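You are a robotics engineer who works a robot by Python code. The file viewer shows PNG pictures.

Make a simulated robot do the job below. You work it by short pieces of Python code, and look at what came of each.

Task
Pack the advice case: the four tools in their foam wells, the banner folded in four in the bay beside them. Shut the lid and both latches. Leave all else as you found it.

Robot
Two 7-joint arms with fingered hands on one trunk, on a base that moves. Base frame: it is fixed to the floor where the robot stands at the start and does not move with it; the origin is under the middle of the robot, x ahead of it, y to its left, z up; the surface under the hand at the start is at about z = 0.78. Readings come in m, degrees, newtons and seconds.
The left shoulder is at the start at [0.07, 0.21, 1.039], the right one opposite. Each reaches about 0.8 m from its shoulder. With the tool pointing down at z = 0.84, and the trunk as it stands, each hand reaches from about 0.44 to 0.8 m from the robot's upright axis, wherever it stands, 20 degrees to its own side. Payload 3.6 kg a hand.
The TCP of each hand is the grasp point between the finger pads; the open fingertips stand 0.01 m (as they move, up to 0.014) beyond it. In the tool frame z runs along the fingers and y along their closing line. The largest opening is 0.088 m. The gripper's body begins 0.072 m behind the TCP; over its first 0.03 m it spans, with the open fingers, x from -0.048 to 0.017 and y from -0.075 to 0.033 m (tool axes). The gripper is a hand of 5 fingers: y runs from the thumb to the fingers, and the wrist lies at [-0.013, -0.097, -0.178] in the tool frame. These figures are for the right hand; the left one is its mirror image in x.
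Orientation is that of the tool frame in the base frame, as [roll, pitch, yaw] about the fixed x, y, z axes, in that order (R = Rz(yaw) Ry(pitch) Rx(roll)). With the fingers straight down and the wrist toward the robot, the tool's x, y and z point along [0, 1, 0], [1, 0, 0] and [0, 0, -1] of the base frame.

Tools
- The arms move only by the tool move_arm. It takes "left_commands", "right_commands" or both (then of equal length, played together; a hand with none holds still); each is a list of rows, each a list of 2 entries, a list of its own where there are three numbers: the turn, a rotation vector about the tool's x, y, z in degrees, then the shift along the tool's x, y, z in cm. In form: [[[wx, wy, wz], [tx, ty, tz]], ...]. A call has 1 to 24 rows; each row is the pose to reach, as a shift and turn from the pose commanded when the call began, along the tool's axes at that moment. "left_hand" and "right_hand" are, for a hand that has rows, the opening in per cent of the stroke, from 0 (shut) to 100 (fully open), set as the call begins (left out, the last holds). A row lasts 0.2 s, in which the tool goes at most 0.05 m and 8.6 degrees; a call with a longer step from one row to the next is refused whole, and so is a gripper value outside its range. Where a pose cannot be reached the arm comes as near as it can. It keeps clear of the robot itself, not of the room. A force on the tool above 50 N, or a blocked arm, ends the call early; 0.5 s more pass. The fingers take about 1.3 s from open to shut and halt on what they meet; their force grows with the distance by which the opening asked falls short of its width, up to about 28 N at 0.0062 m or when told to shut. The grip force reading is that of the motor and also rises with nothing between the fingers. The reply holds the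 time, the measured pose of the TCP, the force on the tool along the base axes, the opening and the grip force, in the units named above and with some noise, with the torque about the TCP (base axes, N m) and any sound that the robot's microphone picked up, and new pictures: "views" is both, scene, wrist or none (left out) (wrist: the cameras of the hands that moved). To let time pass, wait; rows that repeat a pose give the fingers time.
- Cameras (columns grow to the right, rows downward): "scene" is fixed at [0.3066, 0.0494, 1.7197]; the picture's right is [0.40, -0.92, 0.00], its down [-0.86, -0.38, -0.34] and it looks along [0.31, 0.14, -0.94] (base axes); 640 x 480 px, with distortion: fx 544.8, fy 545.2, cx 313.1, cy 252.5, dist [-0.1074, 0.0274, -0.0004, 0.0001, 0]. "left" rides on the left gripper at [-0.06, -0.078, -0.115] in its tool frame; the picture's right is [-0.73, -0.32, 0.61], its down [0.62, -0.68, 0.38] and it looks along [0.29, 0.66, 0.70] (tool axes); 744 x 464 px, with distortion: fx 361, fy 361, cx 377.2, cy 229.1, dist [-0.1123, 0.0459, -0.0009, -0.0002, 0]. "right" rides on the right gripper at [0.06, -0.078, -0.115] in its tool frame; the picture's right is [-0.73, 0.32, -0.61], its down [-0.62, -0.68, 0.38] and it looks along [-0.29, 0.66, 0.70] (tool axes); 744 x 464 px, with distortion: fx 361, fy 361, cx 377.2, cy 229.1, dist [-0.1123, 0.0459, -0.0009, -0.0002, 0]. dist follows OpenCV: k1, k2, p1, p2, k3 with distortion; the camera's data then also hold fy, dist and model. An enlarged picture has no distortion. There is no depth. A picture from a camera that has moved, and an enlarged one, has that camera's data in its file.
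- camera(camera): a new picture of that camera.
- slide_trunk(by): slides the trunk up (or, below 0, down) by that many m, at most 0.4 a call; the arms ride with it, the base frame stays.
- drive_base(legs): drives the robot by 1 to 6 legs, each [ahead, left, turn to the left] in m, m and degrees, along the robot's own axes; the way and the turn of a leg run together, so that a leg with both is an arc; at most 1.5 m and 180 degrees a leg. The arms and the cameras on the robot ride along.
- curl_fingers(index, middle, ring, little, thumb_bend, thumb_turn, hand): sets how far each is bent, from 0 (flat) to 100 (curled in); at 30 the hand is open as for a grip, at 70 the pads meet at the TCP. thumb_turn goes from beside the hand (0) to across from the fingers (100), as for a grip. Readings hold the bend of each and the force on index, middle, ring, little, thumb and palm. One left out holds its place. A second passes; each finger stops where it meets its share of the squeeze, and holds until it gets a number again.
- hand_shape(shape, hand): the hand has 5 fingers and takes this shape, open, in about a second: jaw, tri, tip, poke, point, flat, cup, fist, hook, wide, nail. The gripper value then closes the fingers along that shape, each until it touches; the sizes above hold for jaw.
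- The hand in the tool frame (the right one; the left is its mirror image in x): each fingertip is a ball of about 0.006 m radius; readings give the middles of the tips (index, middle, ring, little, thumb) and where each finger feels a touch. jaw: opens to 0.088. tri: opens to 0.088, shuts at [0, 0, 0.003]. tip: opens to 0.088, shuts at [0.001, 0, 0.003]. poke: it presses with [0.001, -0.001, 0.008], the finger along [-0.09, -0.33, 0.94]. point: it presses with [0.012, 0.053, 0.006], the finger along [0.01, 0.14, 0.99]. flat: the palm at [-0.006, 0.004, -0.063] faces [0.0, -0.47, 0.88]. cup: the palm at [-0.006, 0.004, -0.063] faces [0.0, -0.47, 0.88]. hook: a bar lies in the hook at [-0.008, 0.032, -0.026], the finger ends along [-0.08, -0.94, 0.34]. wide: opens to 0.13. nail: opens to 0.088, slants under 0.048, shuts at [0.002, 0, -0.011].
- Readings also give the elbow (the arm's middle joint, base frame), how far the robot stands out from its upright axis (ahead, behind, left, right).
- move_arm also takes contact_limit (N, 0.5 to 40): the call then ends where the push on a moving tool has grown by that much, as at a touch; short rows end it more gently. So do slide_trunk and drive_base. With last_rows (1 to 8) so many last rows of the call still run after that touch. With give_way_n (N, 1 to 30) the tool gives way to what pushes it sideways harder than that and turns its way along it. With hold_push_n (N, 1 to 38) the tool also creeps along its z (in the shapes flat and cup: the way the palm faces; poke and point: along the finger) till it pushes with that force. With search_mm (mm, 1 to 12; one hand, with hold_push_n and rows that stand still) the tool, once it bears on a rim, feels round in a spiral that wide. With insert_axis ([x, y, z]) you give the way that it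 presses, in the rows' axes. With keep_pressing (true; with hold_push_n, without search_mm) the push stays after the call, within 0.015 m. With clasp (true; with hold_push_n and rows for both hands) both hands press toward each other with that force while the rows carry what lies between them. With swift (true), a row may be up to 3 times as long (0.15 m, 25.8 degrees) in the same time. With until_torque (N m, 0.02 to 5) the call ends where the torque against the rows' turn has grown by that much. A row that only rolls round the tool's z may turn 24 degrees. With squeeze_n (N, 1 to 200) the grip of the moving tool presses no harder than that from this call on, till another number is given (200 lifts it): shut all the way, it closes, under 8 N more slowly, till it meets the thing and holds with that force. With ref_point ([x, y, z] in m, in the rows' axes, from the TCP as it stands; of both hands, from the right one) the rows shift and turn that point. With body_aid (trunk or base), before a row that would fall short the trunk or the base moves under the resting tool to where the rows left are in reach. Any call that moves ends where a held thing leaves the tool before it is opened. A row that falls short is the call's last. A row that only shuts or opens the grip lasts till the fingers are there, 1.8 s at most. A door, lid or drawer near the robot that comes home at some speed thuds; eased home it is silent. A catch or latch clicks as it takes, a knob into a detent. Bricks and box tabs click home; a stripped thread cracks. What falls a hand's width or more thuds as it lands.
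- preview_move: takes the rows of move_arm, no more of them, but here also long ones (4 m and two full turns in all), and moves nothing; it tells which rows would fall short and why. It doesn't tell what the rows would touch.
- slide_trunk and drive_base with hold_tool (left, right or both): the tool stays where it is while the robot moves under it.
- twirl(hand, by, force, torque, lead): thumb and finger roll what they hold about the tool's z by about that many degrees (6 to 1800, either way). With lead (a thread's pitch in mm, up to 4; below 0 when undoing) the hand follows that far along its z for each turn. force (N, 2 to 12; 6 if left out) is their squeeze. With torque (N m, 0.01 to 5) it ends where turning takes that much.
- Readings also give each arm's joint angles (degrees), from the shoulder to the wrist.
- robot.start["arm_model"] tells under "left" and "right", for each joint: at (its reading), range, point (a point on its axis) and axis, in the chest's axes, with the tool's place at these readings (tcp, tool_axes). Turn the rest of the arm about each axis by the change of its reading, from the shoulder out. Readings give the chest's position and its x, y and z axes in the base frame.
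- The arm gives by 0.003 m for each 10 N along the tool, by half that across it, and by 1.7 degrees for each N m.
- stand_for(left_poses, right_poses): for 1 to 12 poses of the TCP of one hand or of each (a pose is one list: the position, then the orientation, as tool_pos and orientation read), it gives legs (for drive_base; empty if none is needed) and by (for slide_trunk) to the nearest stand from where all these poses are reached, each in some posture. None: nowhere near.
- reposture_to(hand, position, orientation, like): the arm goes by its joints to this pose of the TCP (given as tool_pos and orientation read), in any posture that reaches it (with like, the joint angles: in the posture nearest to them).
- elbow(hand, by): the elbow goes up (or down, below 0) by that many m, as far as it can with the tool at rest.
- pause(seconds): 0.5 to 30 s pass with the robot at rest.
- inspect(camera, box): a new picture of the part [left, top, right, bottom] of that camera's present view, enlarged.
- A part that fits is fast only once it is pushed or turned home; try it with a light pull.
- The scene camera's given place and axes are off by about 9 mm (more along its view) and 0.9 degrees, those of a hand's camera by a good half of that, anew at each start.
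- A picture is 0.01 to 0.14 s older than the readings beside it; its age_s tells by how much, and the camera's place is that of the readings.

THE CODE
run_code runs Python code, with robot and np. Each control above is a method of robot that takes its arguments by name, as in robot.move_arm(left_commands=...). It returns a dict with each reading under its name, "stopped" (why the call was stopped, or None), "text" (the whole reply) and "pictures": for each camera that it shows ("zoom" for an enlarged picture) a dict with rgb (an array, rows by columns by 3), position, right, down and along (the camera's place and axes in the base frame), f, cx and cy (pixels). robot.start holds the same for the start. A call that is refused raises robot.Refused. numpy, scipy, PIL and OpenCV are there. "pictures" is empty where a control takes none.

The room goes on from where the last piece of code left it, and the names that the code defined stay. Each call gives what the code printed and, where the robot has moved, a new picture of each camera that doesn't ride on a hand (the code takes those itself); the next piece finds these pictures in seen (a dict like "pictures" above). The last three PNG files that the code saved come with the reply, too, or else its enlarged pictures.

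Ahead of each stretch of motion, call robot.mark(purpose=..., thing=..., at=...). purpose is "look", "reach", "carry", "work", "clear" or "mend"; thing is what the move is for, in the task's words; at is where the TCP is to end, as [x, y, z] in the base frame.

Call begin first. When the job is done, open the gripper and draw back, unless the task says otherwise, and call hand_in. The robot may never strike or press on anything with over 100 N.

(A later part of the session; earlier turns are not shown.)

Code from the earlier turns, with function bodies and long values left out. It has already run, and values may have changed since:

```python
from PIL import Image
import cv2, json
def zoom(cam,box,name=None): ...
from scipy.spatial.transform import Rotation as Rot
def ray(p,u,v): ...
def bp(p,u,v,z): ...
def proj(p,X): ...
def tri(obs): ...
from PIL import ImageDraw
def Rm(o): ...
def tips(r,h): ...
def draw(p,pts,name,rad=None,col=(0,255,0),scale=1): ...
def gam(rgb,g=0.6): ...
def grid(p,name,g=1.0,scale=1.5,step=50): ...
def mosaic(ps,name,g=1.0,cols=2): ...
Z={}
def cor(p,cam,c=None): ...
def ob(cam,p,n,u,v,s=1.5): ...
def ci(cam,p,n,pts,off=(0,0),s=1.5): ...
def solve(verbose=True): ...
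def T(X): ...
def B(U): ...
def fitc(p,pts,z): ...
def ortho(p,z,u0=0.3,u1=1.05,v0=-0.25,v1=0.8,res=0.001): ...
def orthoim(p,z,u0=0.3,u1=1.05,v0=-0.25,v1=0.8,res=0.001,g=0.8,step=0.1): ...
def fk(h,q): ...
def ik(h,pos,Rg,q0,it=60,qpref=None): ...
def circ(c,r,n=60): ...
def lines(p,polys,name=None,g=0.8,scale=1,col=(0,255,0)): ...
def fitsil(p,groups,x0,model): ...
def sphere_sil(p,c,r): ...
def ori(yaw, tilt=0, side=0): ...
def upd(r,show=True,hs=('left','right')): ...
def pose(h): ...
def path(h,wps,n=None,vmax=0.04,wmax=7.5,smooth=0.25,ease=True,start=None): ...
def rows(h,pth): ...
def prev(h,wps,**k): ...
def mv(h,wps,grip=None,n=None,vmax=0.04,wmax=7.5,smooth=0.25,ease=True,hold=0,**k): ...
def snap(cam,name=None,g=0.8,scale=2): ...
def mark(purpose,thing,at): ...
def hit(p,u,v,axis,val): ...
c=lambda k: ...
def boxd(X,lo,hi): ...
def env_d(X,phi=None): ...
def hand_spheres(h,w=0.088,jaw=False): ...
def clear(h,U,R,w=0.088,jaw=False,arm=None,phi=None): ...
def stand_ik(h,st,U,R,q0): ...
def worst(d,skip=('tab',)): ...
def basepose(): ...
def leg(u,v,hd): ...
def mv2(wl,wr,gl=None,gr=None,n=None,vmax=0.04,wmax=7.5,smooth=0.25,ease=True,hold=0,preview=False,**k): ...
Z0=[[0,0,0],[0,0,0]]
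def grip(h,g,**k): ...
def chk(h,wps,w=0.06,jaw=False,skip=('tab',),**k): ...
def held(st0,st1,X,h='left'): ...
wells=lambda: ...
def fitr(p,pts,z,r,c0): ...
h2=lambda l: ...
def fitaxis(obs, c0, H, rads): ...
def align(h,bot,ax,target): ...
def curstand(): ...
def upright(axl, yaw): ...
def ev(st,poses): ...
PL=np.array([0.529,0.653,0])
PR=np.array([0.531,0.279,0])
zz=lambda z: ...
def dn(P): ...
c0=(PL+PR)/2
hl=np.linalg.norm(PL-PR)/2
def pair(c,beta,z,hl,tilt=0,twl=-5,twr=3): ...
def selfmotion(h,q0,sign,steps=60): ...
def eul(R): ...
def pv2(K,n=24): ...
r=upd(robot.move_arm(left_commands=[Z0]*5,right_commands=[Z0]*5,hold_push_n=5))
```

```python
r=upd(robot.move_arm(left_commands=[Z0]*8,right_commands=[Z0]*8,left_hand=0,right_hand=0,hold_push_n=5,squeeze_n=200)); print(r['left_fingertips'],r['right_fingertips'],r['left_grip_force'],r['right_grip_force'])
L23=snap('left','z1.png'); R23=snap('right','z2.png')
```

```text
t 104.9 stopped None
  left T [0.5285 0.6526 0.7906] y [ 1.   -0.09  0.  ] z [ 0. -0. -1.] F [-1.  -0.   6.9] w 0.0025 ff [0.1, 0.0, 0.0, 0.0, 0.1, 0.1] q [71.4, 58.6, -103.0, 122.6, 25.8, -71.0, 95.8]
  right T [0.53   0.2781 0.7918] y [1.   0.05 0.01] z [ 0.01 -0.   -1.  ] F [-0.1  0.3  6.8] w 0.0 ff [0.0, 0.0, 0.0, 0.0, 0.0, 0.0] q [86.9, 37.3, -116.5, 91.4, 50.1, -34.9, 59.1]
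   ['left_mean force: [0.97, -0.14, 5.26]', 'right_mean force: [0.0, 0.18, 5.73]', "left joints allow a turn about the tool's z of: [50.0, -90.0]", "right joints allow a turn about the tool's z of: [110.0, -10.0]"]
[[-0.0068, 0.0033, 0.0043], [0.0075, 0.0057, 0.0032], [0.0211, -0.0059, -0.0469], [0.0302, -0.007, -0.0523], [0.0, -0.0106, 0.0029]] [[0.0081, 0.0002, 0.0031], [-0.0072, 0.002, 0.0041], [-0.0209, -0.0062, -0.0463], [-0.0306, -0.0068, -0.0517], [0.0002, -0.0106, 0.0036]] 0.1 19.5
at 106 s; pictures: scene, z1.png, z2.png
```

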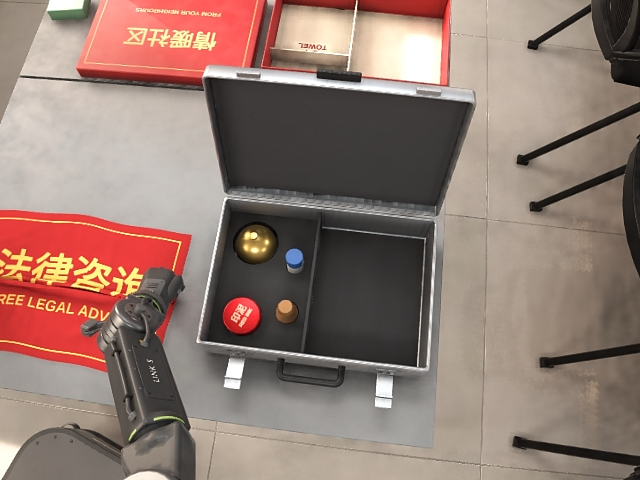

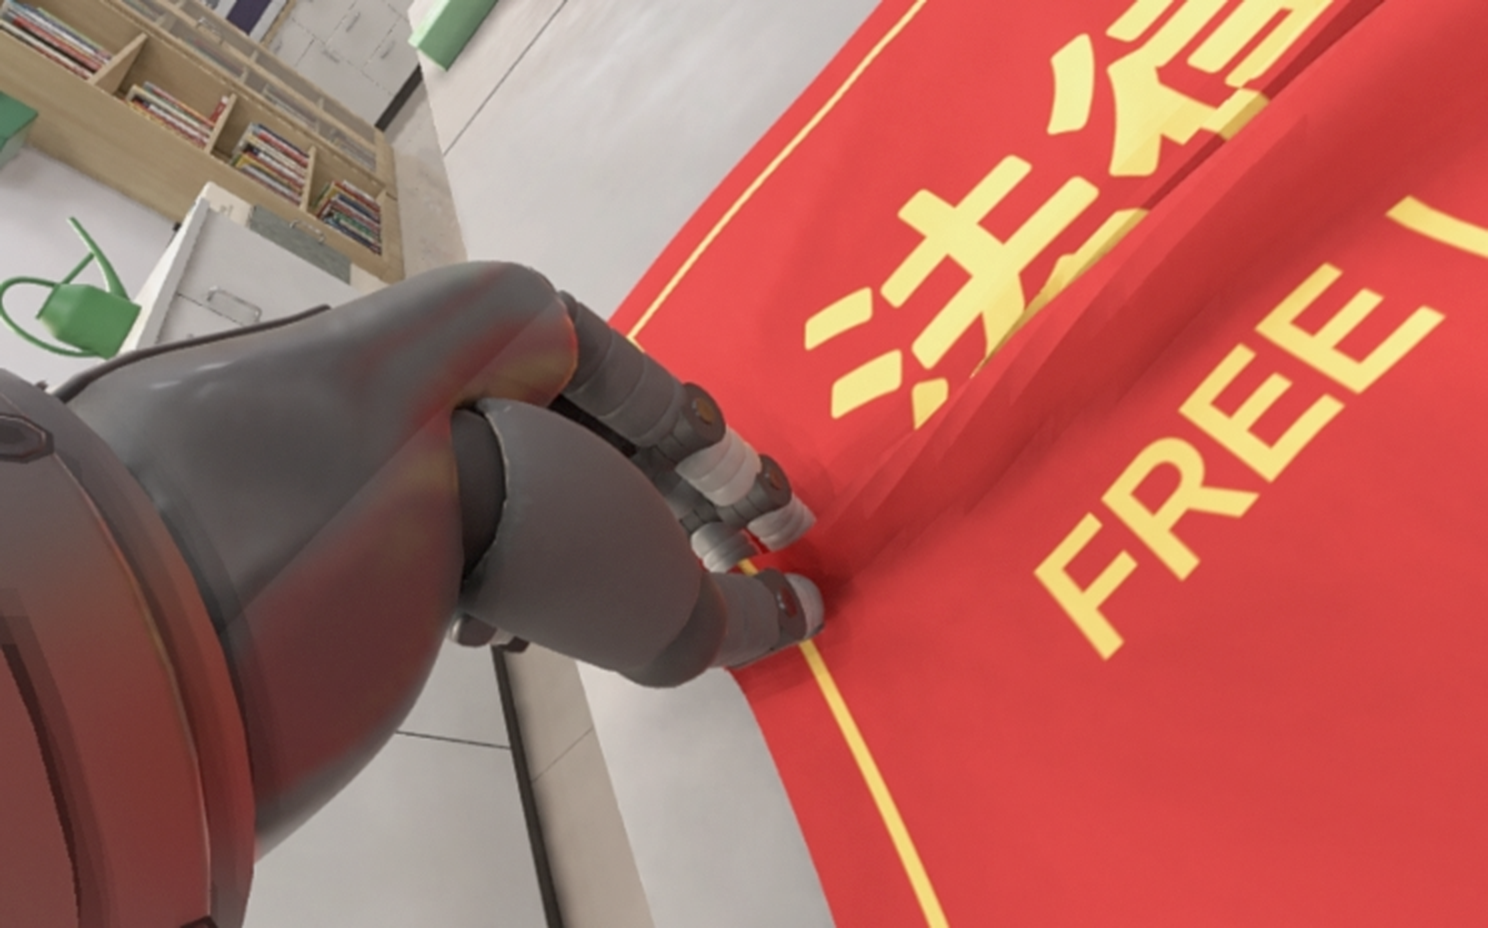

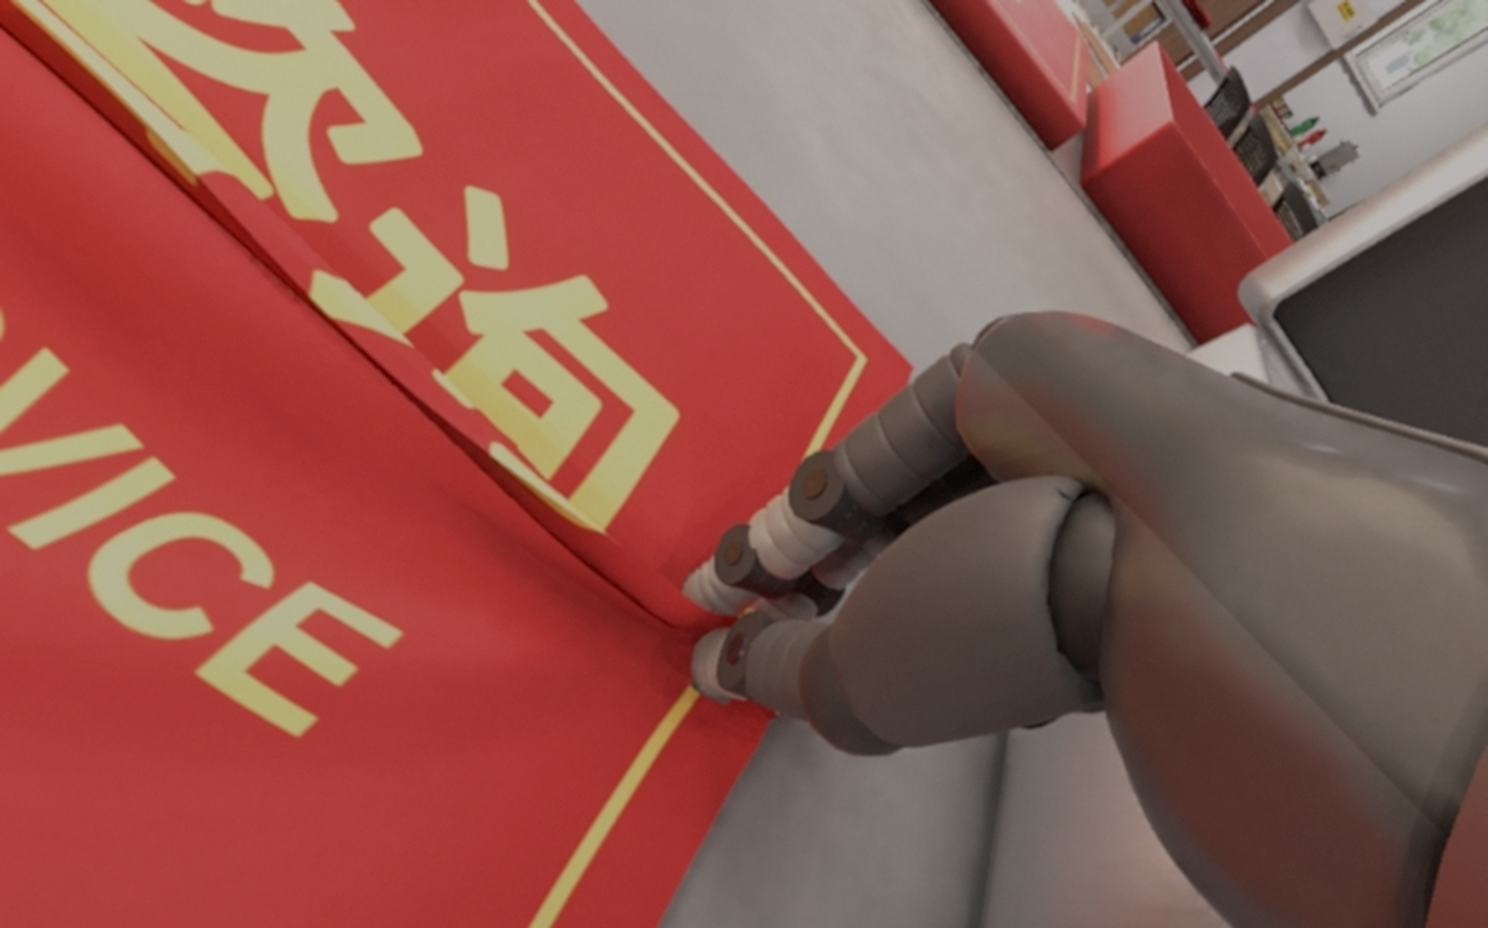

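```python
mark('work','banner',PL+zz(0.86))
r=mv2([(PL+zz(0.86),ori(-5))],[(PR+zz(0.86),ori(3))],vmax=0.012); print(r['left_fingertips'],r['right_fingertips'],r['left_grip_force'],r['right_grip_force'])
L24=snap('left','z1.png'); R24=snap('right','z2.png')
```

```text
t 107.9 stopped None
  left T [0.5295 0.6532 0.8577] y [ 1.   -0.09 -0.  ] z [-0.    0.01 -1.  ] F [-0.2 -1.  -0.2] w 0.0002 ff [0.0, 0.1, 0.0, 0.1, 0.0, 0.0] q [78.9, 61.7, -98.4, 128.9, 36.5, -77.3, 90.3]
  right T [0.5308 0.2783 0.8573] y [ 1.    0.05 -0.  ] z [-0. -0. -1.] F [ 0.4  0.9 -0.6] w 0.0 ff [0.0, 0.1, 0.1, 0.1, 0.0, 0.0] q [95.5, 39.7, -115.8, 96.9, 59.9, -40.1, 53.9]
   ["left joints allow a turn about the tool's z of: [180.0, -100.0]", "right joints allow a turn about the tool's z of: [110.0, -10.0]"]
[[-0.0083, 0.0016, 0.0034], [0.0068, 0.0005, 0.002], [0.0213, -0.0038, -0.0547], [0.0306, -0.0039, -0.0601], [0.0003, -0.0085, 0.0029]] [[0.0094, -0.0003, 0.003], [-0.0071, 0.0014, 0.0032], [-0.0207, -0.0037, -0.055], [-0.0305, -0.0049, -0.0592], [-0.0003, -0.0076, 0.0037]] 27.6 28.3
at 109 s; pictures: scene, z1.png, z2.png
```

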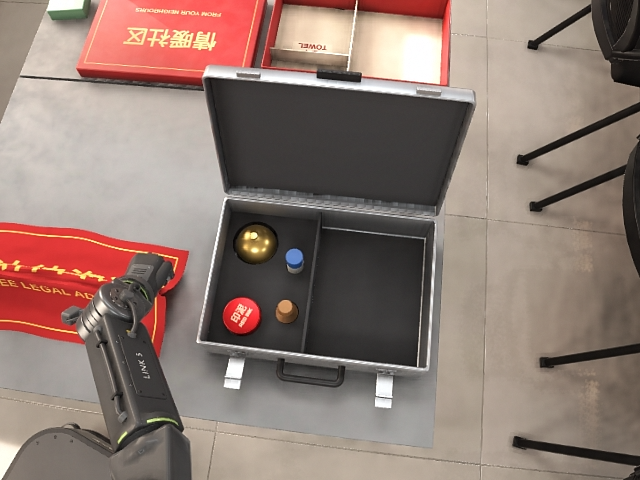

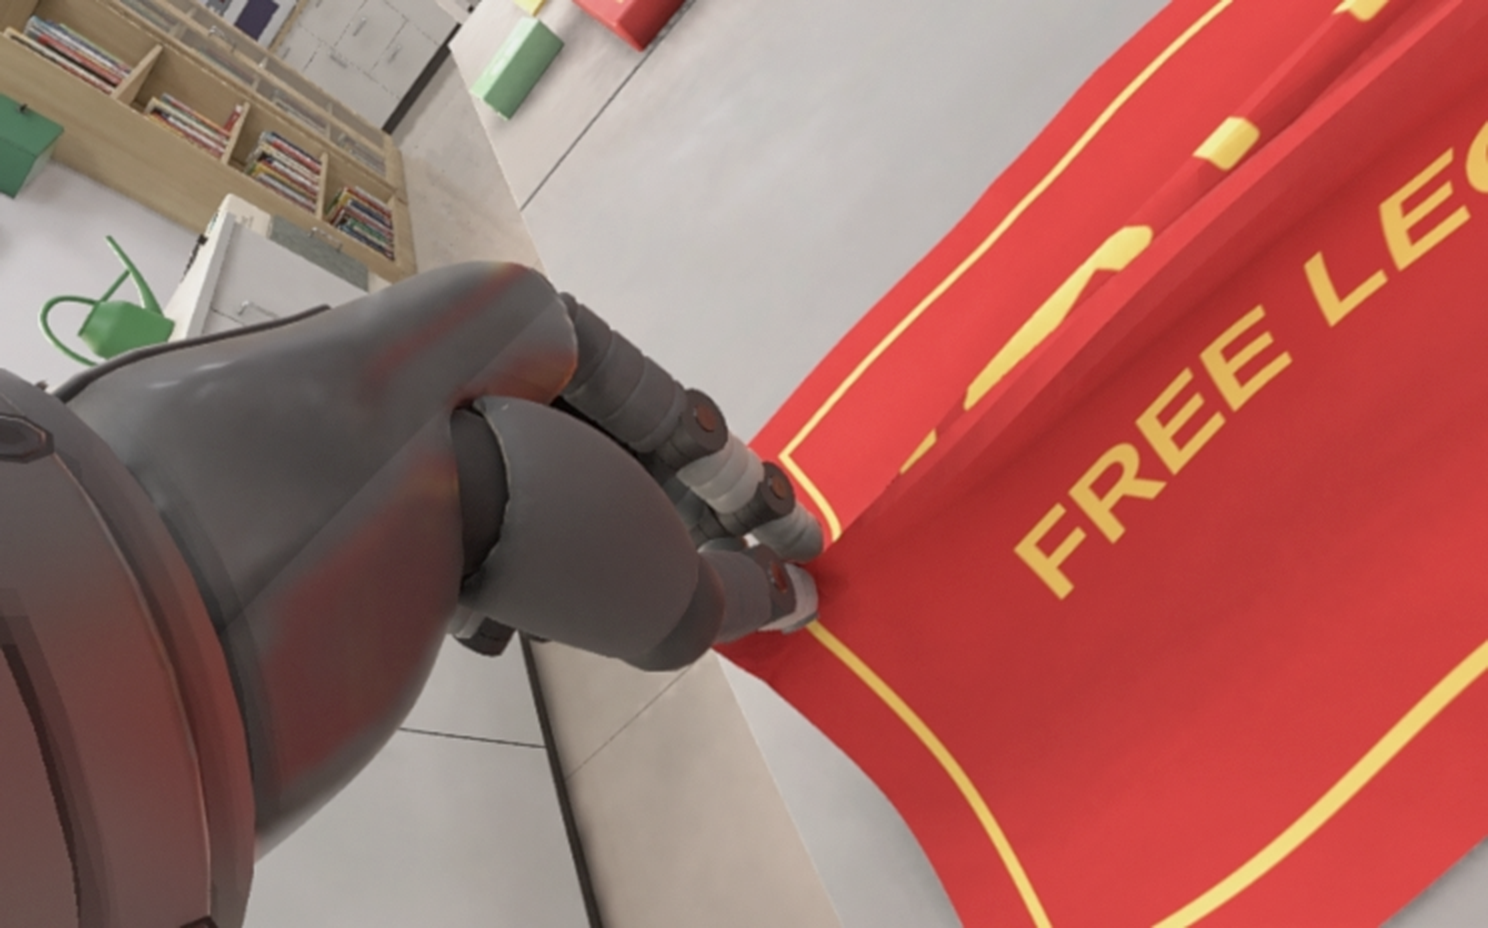

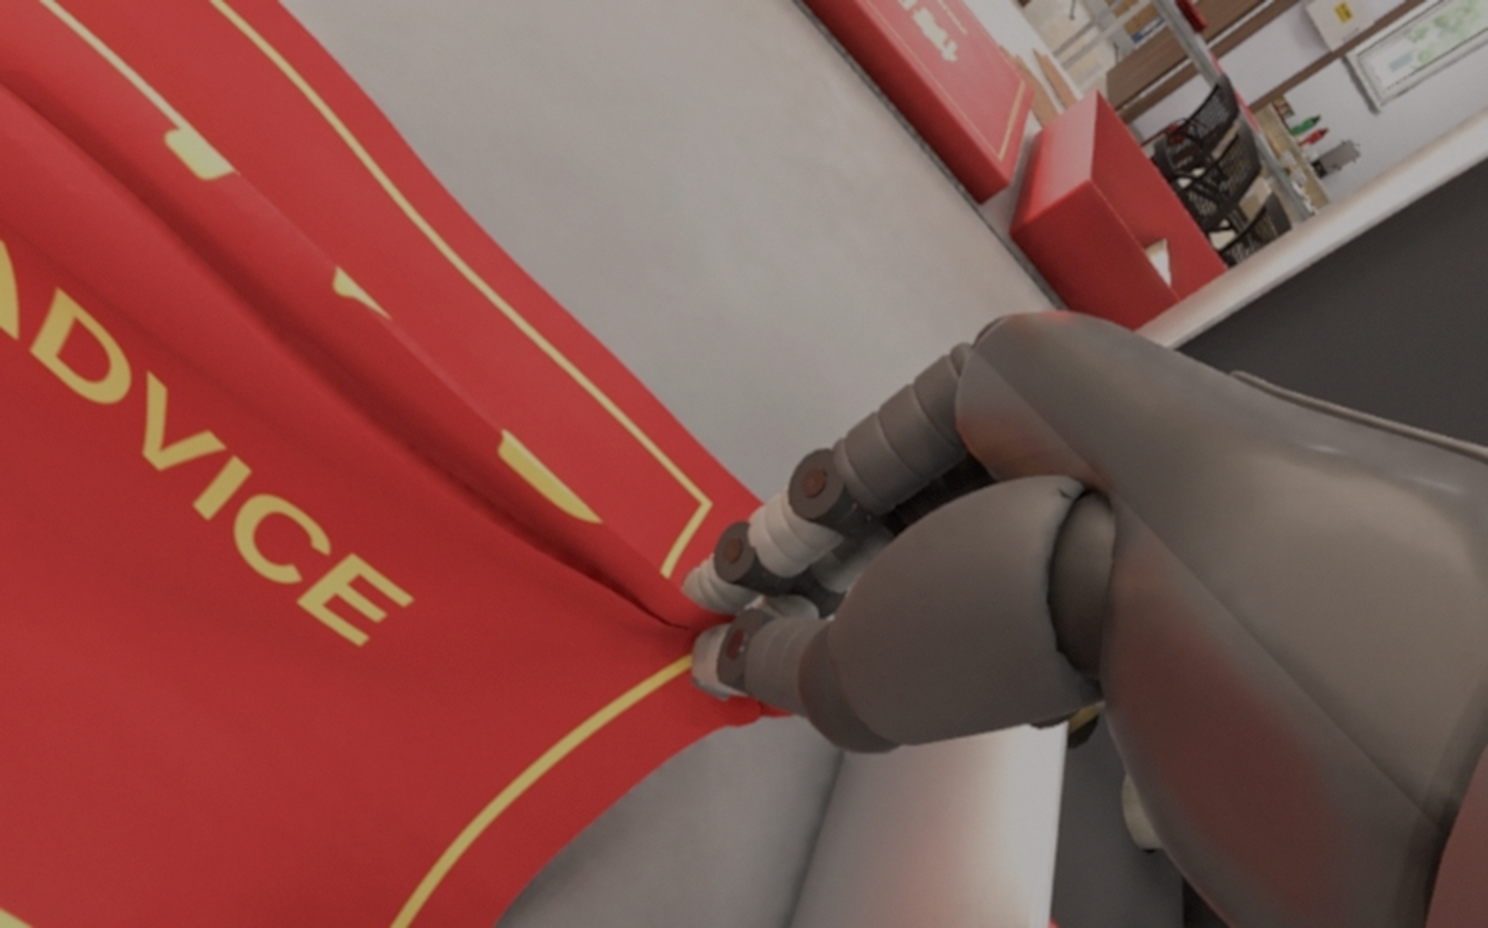

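```python
beta=50; cc=np.array([0.615,0.44,0]); nn=np.array([-np.sin(np.radians(beta)),np.cos(np.radians(beta)),0]); hl2=hl+0.001
K=[pair(c0,90,0.945,hl2),pair(c0*0.5+0.5*(cc-0.1*nn),70,0.96,hl2,5,-3,8),pair(cc-0.1*nn,beta,0.94,hl2,10,-2,12)]
K2=[pair(cc+0.075*nn,beta,0.80,hl2,15,-2,12)]
print(pv2(K+K2))
mark('work','banner',K[-1][0][0])
r=mv2([k[0] for k in K],[k[1] for k in K],vmax=0.02,wmax=4)
L25=snap('left','z1.png'); R25=snap('right','z2.png')
```

```text
['every row is in reach']
t 117.0 stopped None
  left T [0.814  0.5196 0.9405] y [ 0.73 -0.66  0.17] z [ 0.13 -0.12 -0.98] F [-1.  -0.6 -0.1] w 0.0002 ff [0.0, 0.0, 0.1, 0.0, 0.1, 0.0] q [86.5, 17.9, -89.7, 29.3, 102.3, -40.8, -18.3]
  right T [0.571  0.2332 0.9393] y [ 0.87 -0.46  0.17] z [ 0.15 -0.08 -0.99] F [ 1.8  0.9 -0.3] w 0.0 ff [0.0, 0.0, 0.1, 0.0, 0.0, 0.0] q [102.2, 36.7, -113.4, 96.2, 48.6, -61.0, 86.1]
   ["left joints allow a turn about the tool's z of: [0.0, 0.0]", "right joints allow a turn about the tool's z of: [80.0, -40.0]"]
at 118 s; pictures: scene, z1.png, z2.png
```

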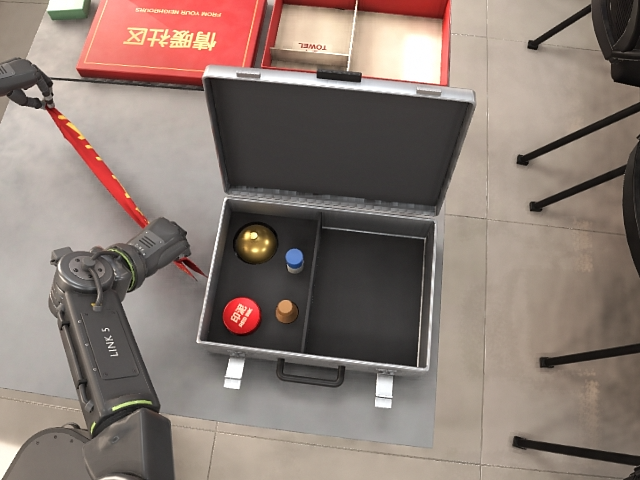

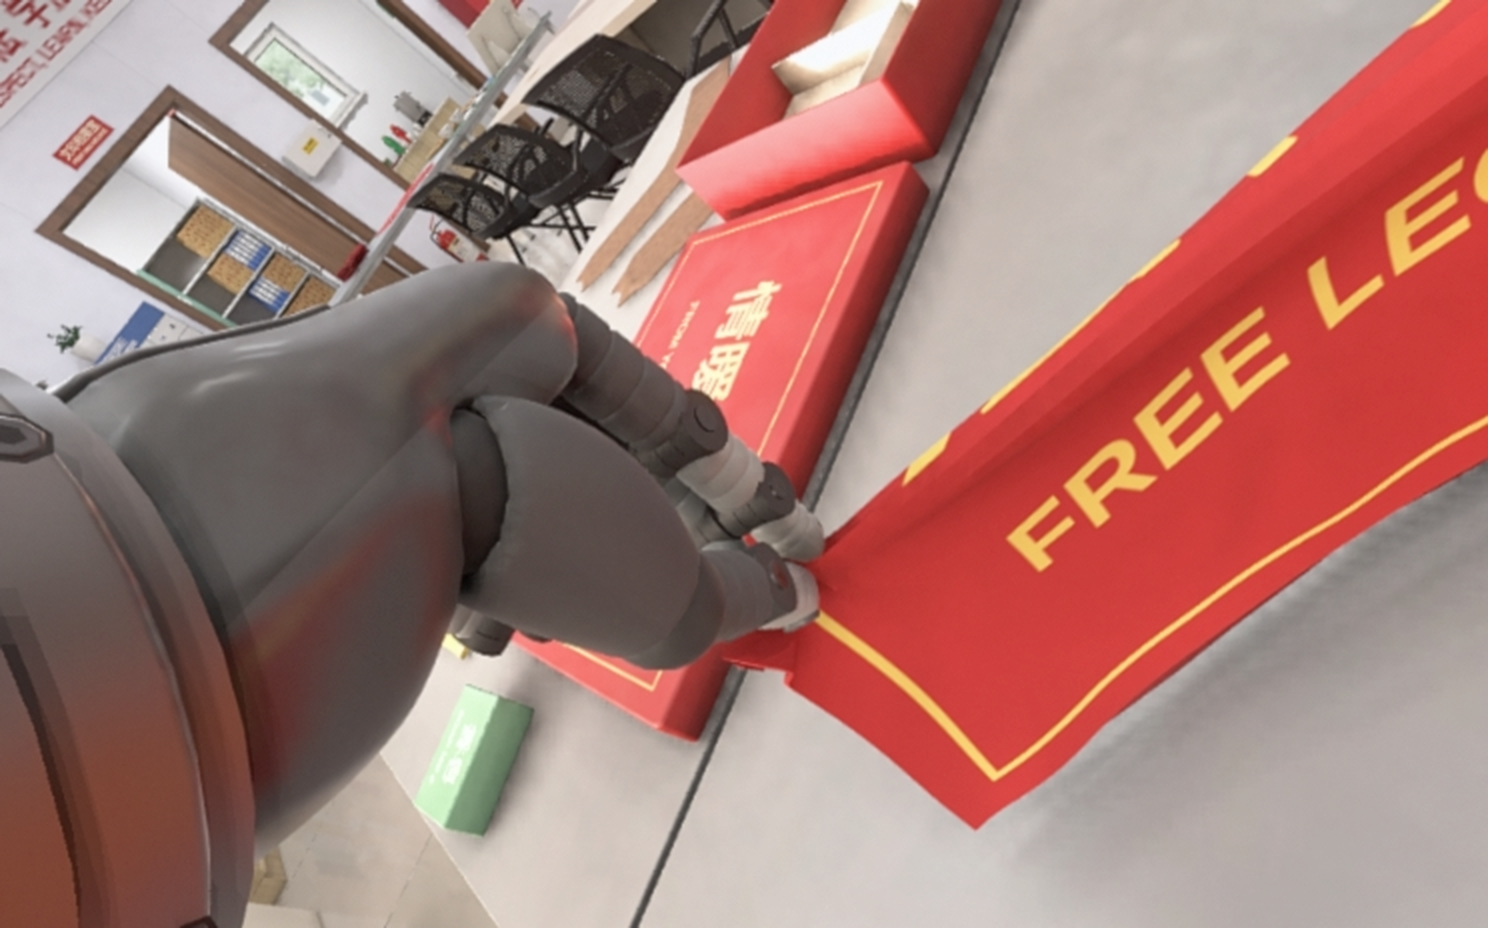

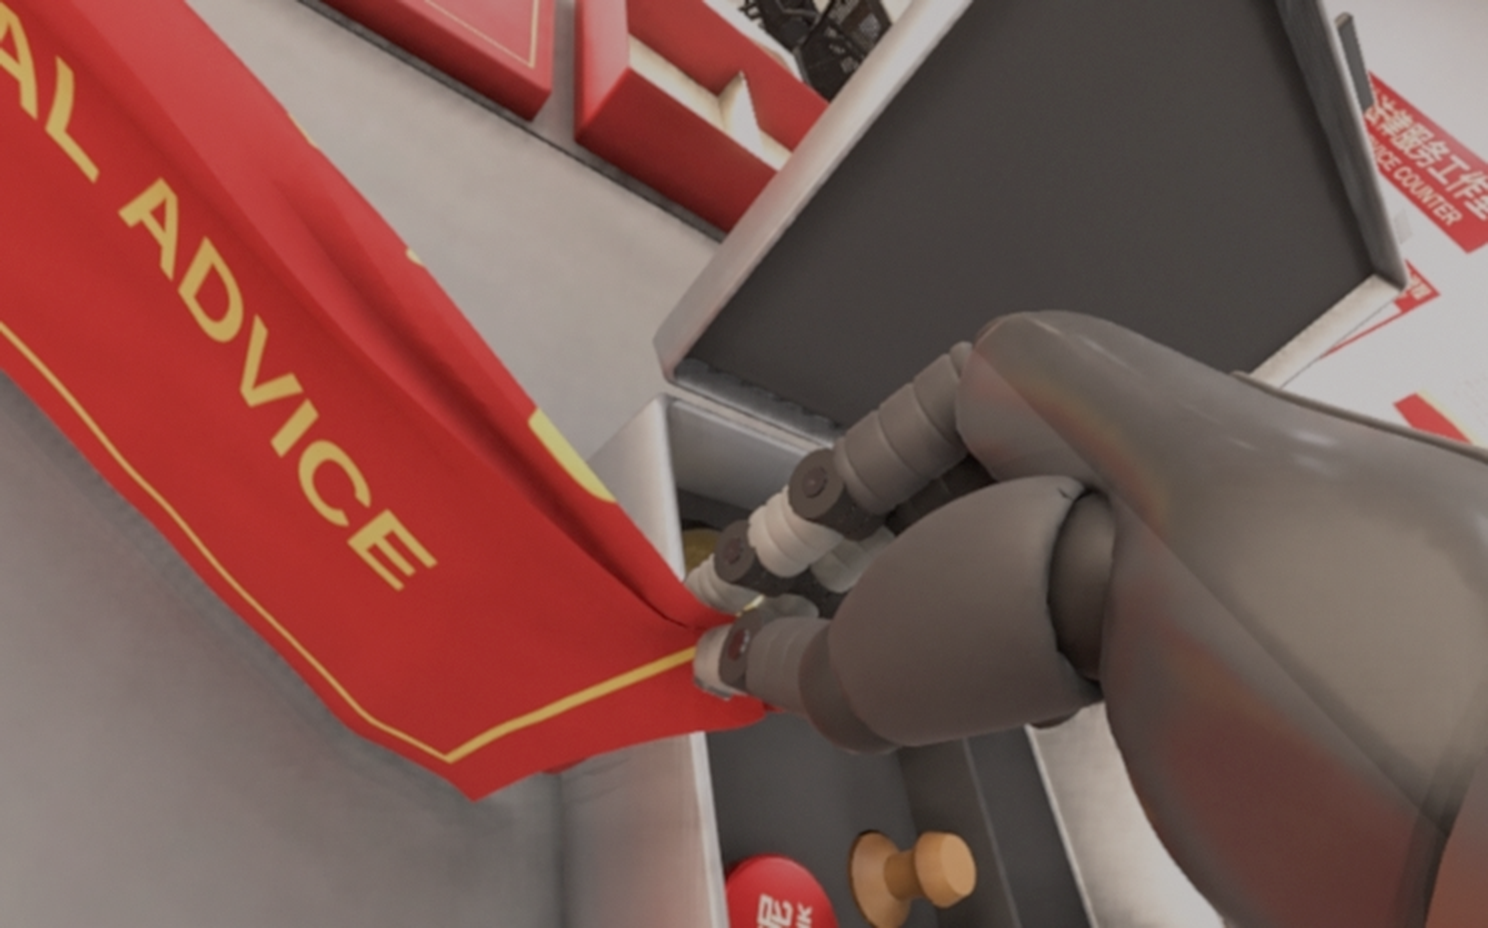

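```python
K2=[pair(cc-0.075*nn,beta,0.928,hl2,10,-2,12),pair(cc+0.045*nn,beta,0.815,hl2,15,-2,12),pair(cc+0.078*nn,beta,0.80,hl2,15,-2,12)]
print(pv2(K2))
mark('work','banner',K2[-1][0][0])
r=mv2([k[0] for k in K2],[k[1] for k in K2],vmax=0.015,wmax=4)
L26=snap('left','z1.png'); R26=snap('right','z2.png')
```

```text
['every row is in reach']
t 122.2 stopped None
  left T [0.6756 0.6364 0.7991] y [ 0.72 -0.65  0.26] z [ 0.19 -0.18 -0.96] F [ 0.2 -1.2  1.5] w 0.0002 ff [0.0, 0.0, 0.1, 0.0, 0.0, 0.1] q [69.6, 56.7, -95.9, 89.4, 45.5, -18.2, 39.0]
  right T [0.436  0.3472 0.8005] y [ 0.85 -0.45  0.26] z [ 0.23 -0.12 -0.97] F [0.7 1.4 0. ] w 0.0 ff [0.0, 0.1, 0.0, 0.0, 0.1, 0.0] q [97.5, 19.7, -139.0, 121.4, 22.4, -81.0, 138.7]
   ["left joints allow a turn about the tool's z of: [0.0, -170.0]", "right joints allow a turn about the tool's z of: [40.0, -80.0]"]
at 123 s; pictures: scene, z1.png, z2.png
```

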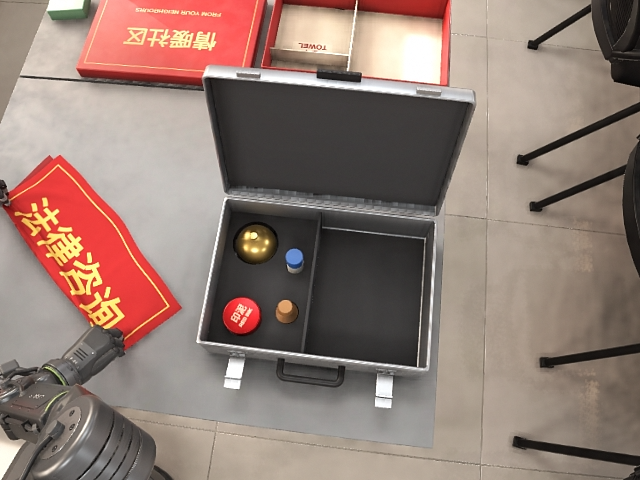

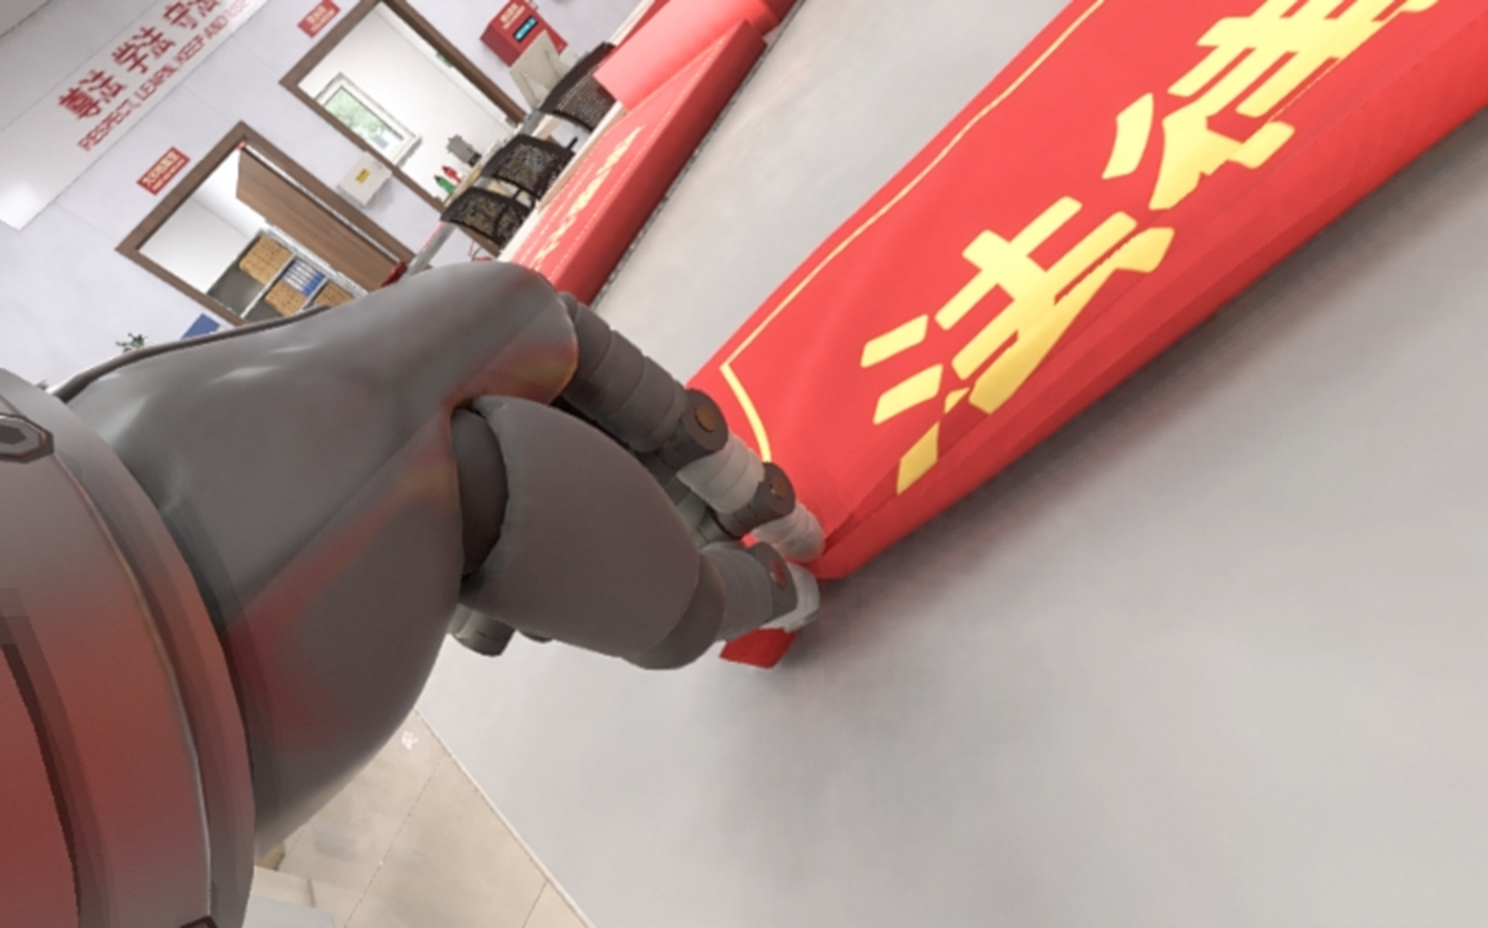

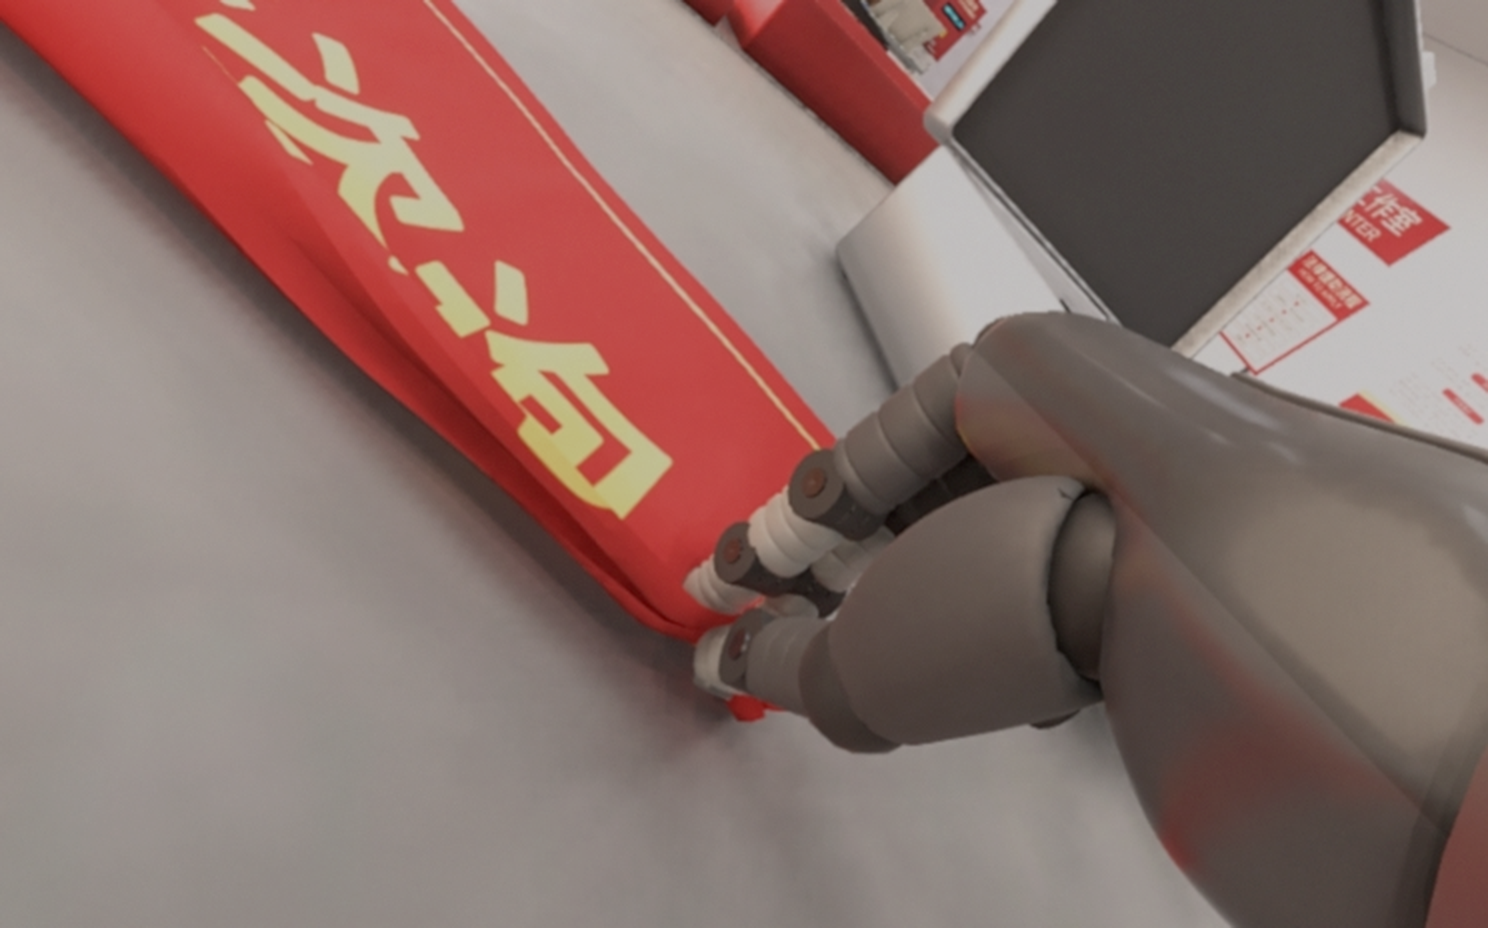

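```python
mark('clear','banner',K2[-1][0][0]+zz(0.1))
r=upd(robot.move_arm(left_commands=[Z0],right_commands=[Z0],left_hand=40,right_hand=40))
e_=K2[-1]
WL=[(e_[0][0]+zz(0.04),None),(e_[0][0]+zz(0.11)+[-0.01,0.02,0],ori(-35,5))]; WR=[(e_[1][0]+zz(0.04)+[0.003,0,0],None),(e_[1][0]+zz(0.11)+[0.04,-0.02,0],ori(-15,5))]
mv2(WL,WR,preview=True)
r=mv2(WL,WR,vmax=0.025)
S27=snap('scene'); Z['s27']=zoom('scene',[0,140,280,350],'z2.png'); L27=snap('left'); R27=snap('right')
a=orthoim(cor(S27,'scene'),0.784,0.36,0.86,0.2,0.74,0.0008,step=0.05); b=orthoim(cor(L27,'left'),0.784,0.36,0.86,0.2,0.74,0.0008,step=0.05); c_=orthoim(cor(R27,'right'),0.784,0.36,0.86,0.2,0.74,0.0008,step=0.05)
mosaic([a,b,c_],'z1.png')
```

```text
t 124.7 stopped None
  left T [0.6754 0.6361 0.7994] y [ 0.72 -0.65  0.26] z [ 0.19 -0.18 -0.97] F [0.5 0.2 0.6] w 0.0369 ff [0.0, 0.0, 0.1, 0.0, 0.0, 0.1] q [69.6, 56.7, -95.8, 89.5, 45.4, -18.3, 39.0]
  right T [0.4355 0.3471 0.8002] y [ 0.85 -0.46  0.26] z [ 0.23 -0.12 -0.97] F [-0.6  0.2  0. ] w 0.0356 ff [0.0, 0.0, 0.0, 0.0, 0.0, 0.0] q [97.4, 19.7, -139.0, 121.5, 22.4, -81.1, 138.6]
   ['left_mean force: [-0.04, -0.29, 0.09]', 'right_mean force: [0.27, 0.35, 0.22]', "left joints allow a turn about the tool's z of: [0.0, -170.0]", "right joints allow a turn about the tool's z of: [40.0, -80.0]"]
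every row is in reach
left fingertips at the last pose, as now bent (base frame): [[0.473, 0.801, 0.909], [0.478, 0.815, 0.909], [0.449, 0.838, 0.956], [0.451, 0.848, 0.961], [0.429, 0.823, 0.906]]
right fingertips at the last pose, as now bent (base frame): [[0.387, 0.454, 0.909], [0.387, 0.44, 0.909], [0.353, 0.425, 0.956], [0.352, 0.416, 0.961], [0.338, 0.446, 0.904]]
t 126.5 stopped None
  left T [0.665  0.6529 0.91  ] y [ 0.81 -0.57  0.09] z [ 0.07 -0.05 -1.  ] F [ 0.3 -0.1 -0.1] w 0.0366 ff [0.1, 0.0, 0.0, 0.0, 0.0, 0.0] q [89.6, 61.2, -99.4, 99.8, 65.9, -42.6, 33.5]
  right T [0.474  0.3252 0.9092] y [ 0.96 -0.26  0.09] z [ 0.08 -0.02 -1.  ] F [0.4 0.3 0.7] w 0.0355 ff [0.0, 0.0, 0.1, 0.0, 0.0, 0.0] q [114.9, 34.0, -130.2, 120.3, 46.1, -56.6, 102.1]
   ["left joints allow a turn about the tool's z of: [90.0, -120.0]", "right joints allow a turn about the tool's z of: [110.0, -40.0]"]
at 127 s; pictures: scene, z2.png, z1.png
```

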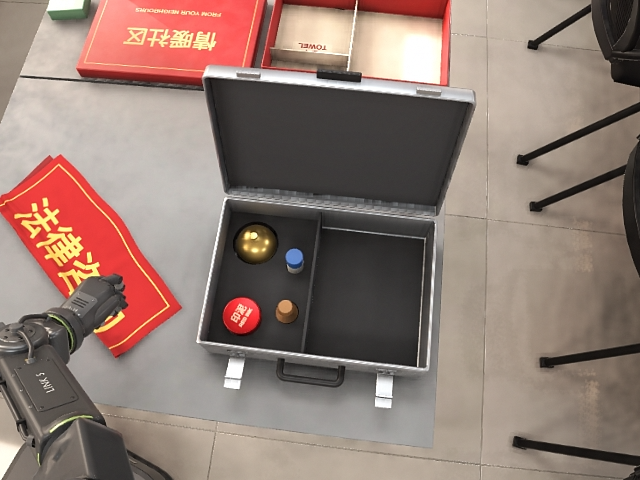

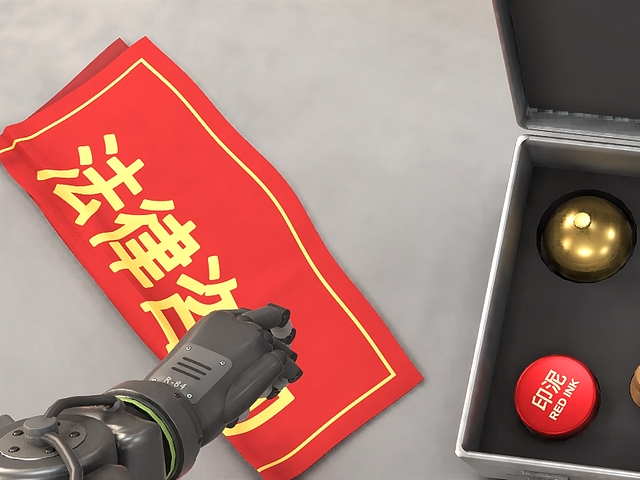

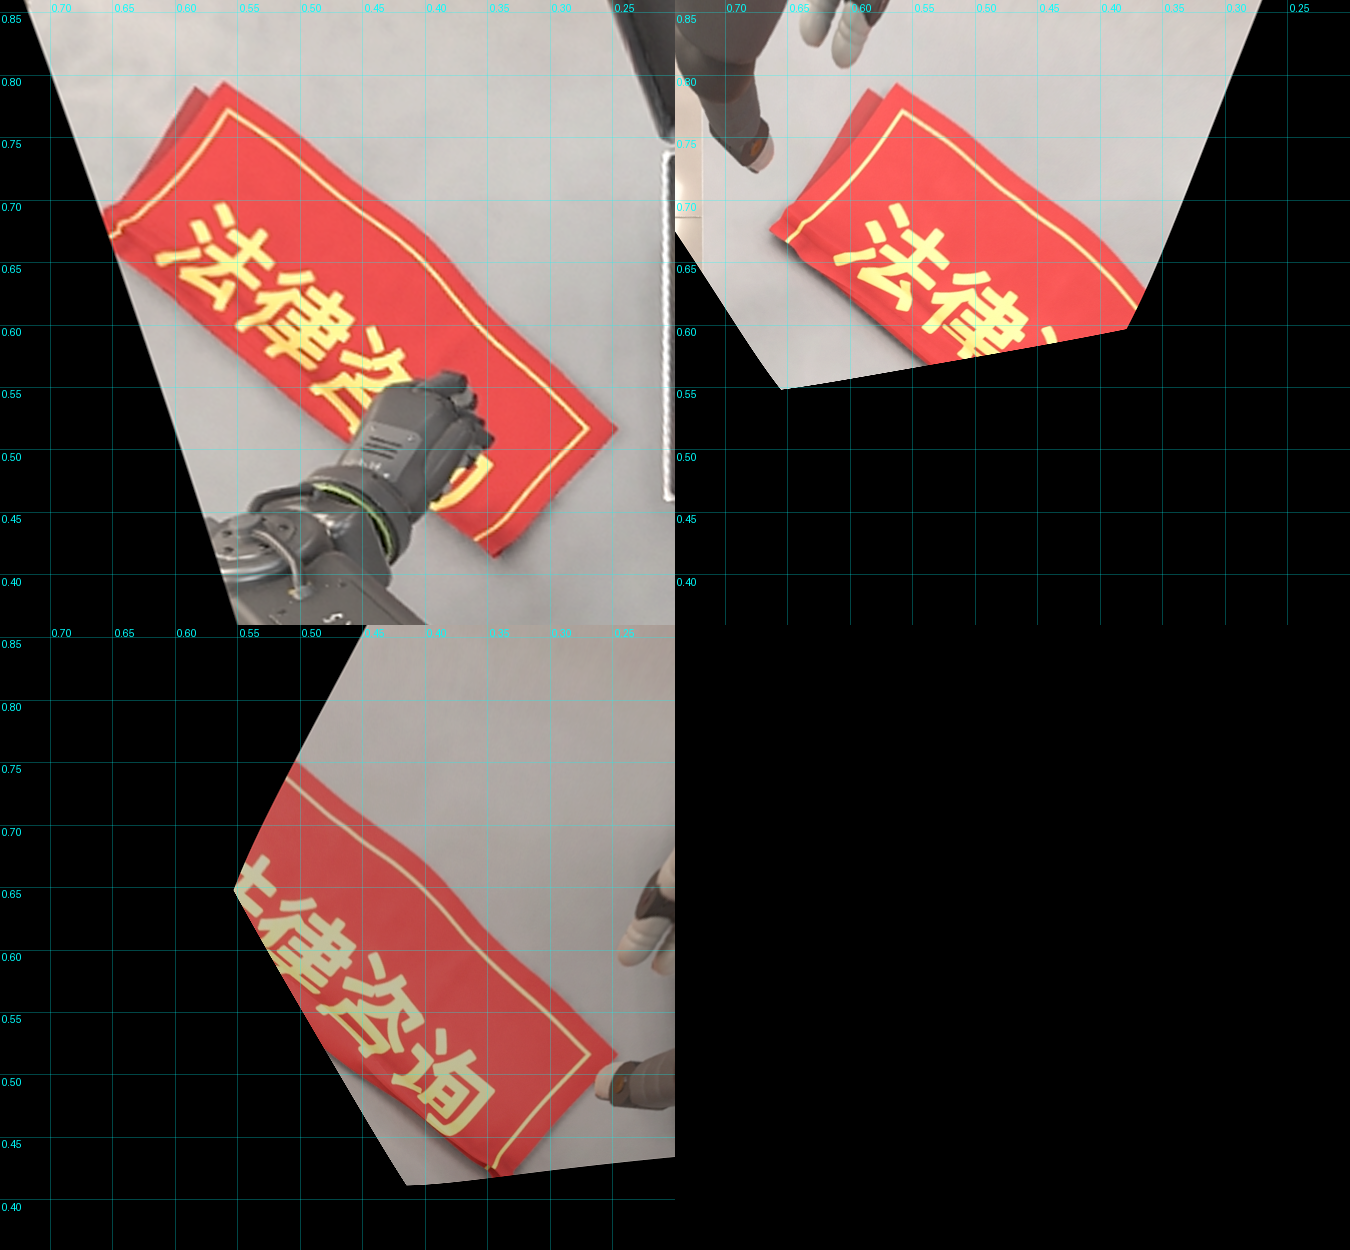

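```python
def enh(rgb):
    a=rgb.astype(float); red=(a[...,0]>1.5*a[...,1]); g=a.sum(2); g=cv2.GaussianBlur(g,(0,0),1.2)
    lo,hi=np.percentile(g[red],[4,98]); return Image.fromarray((np.clip((g-lo)/(hi-lo),0,1)*255).astype(np.uint8)).convert('RGB')
dvec=np.array([0.643,0.766,0]); wvec=np.array([0.766,-0.643,0])
def ortho2(p,z,d0=0.48,d1=1.0,w0=0.05,w1=0.29,res=0.0004):
    ds=np.arange(d1,d0,-res); ws=np.arange(w1,w0,-res); D,Wv=np.meshgrid(ds,ws)
    X=B((D[...,None]*dvec+Wv[...,None]*wvec+zz(z)).reshape(-1,3)); c=X-p['position']; dz=c@p['along']; rr=np.hypot(c@p['right'],c@p['down'])/np.maximum(dz,1e-6)
    uv=proj(p,X); uv[(dz<=0)|(rr>1.6)]=-10; uv=uv.reshape(len(ws),len(ds),2).astype(np.float32)
    rgb=cv2.remap(p['rgb'],uv[...,0],uv[...,1],cv2.INTER_CUBIC); out=[]
    for im in (Image.fromarray(rgb),enh(rgb)):
        d=ImageDraw.Draw(im,'RGBA')
        for w in np.arange(0.06,w1,0.02): y=(w1-w)/res; d.line([0,y,25,y],fill=(0,255,255,255)); d.text((2,y+1),f'{w:.2f}',fill=(0,255,255,255))
        for x_ in np.arange(0.5,d1,0.05): x=(d1-x_)/res; d.line([x,0,x,20],fill=(0,255,255,255)); d.text((x+2,2),f'{x_:.2f}',fill=(0,255,255,255))
        out.append(im)
    return out
mosaic(ortho2(cor(Z['s27'],'scene'),0.784),'z1.png',cols=1)
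Z['r27']=zoom('right',[0,0,420,464]); mosaic(ortho2(cor(Z['r27'],'right'),0.784),'z2.png',cols=1)
mosaic(ortho2(cor(L27,'left'),0.784),'z3.png',cols=1)
```

```text
at 127 s; pictures: z1.png, z2.png, z3.png
```

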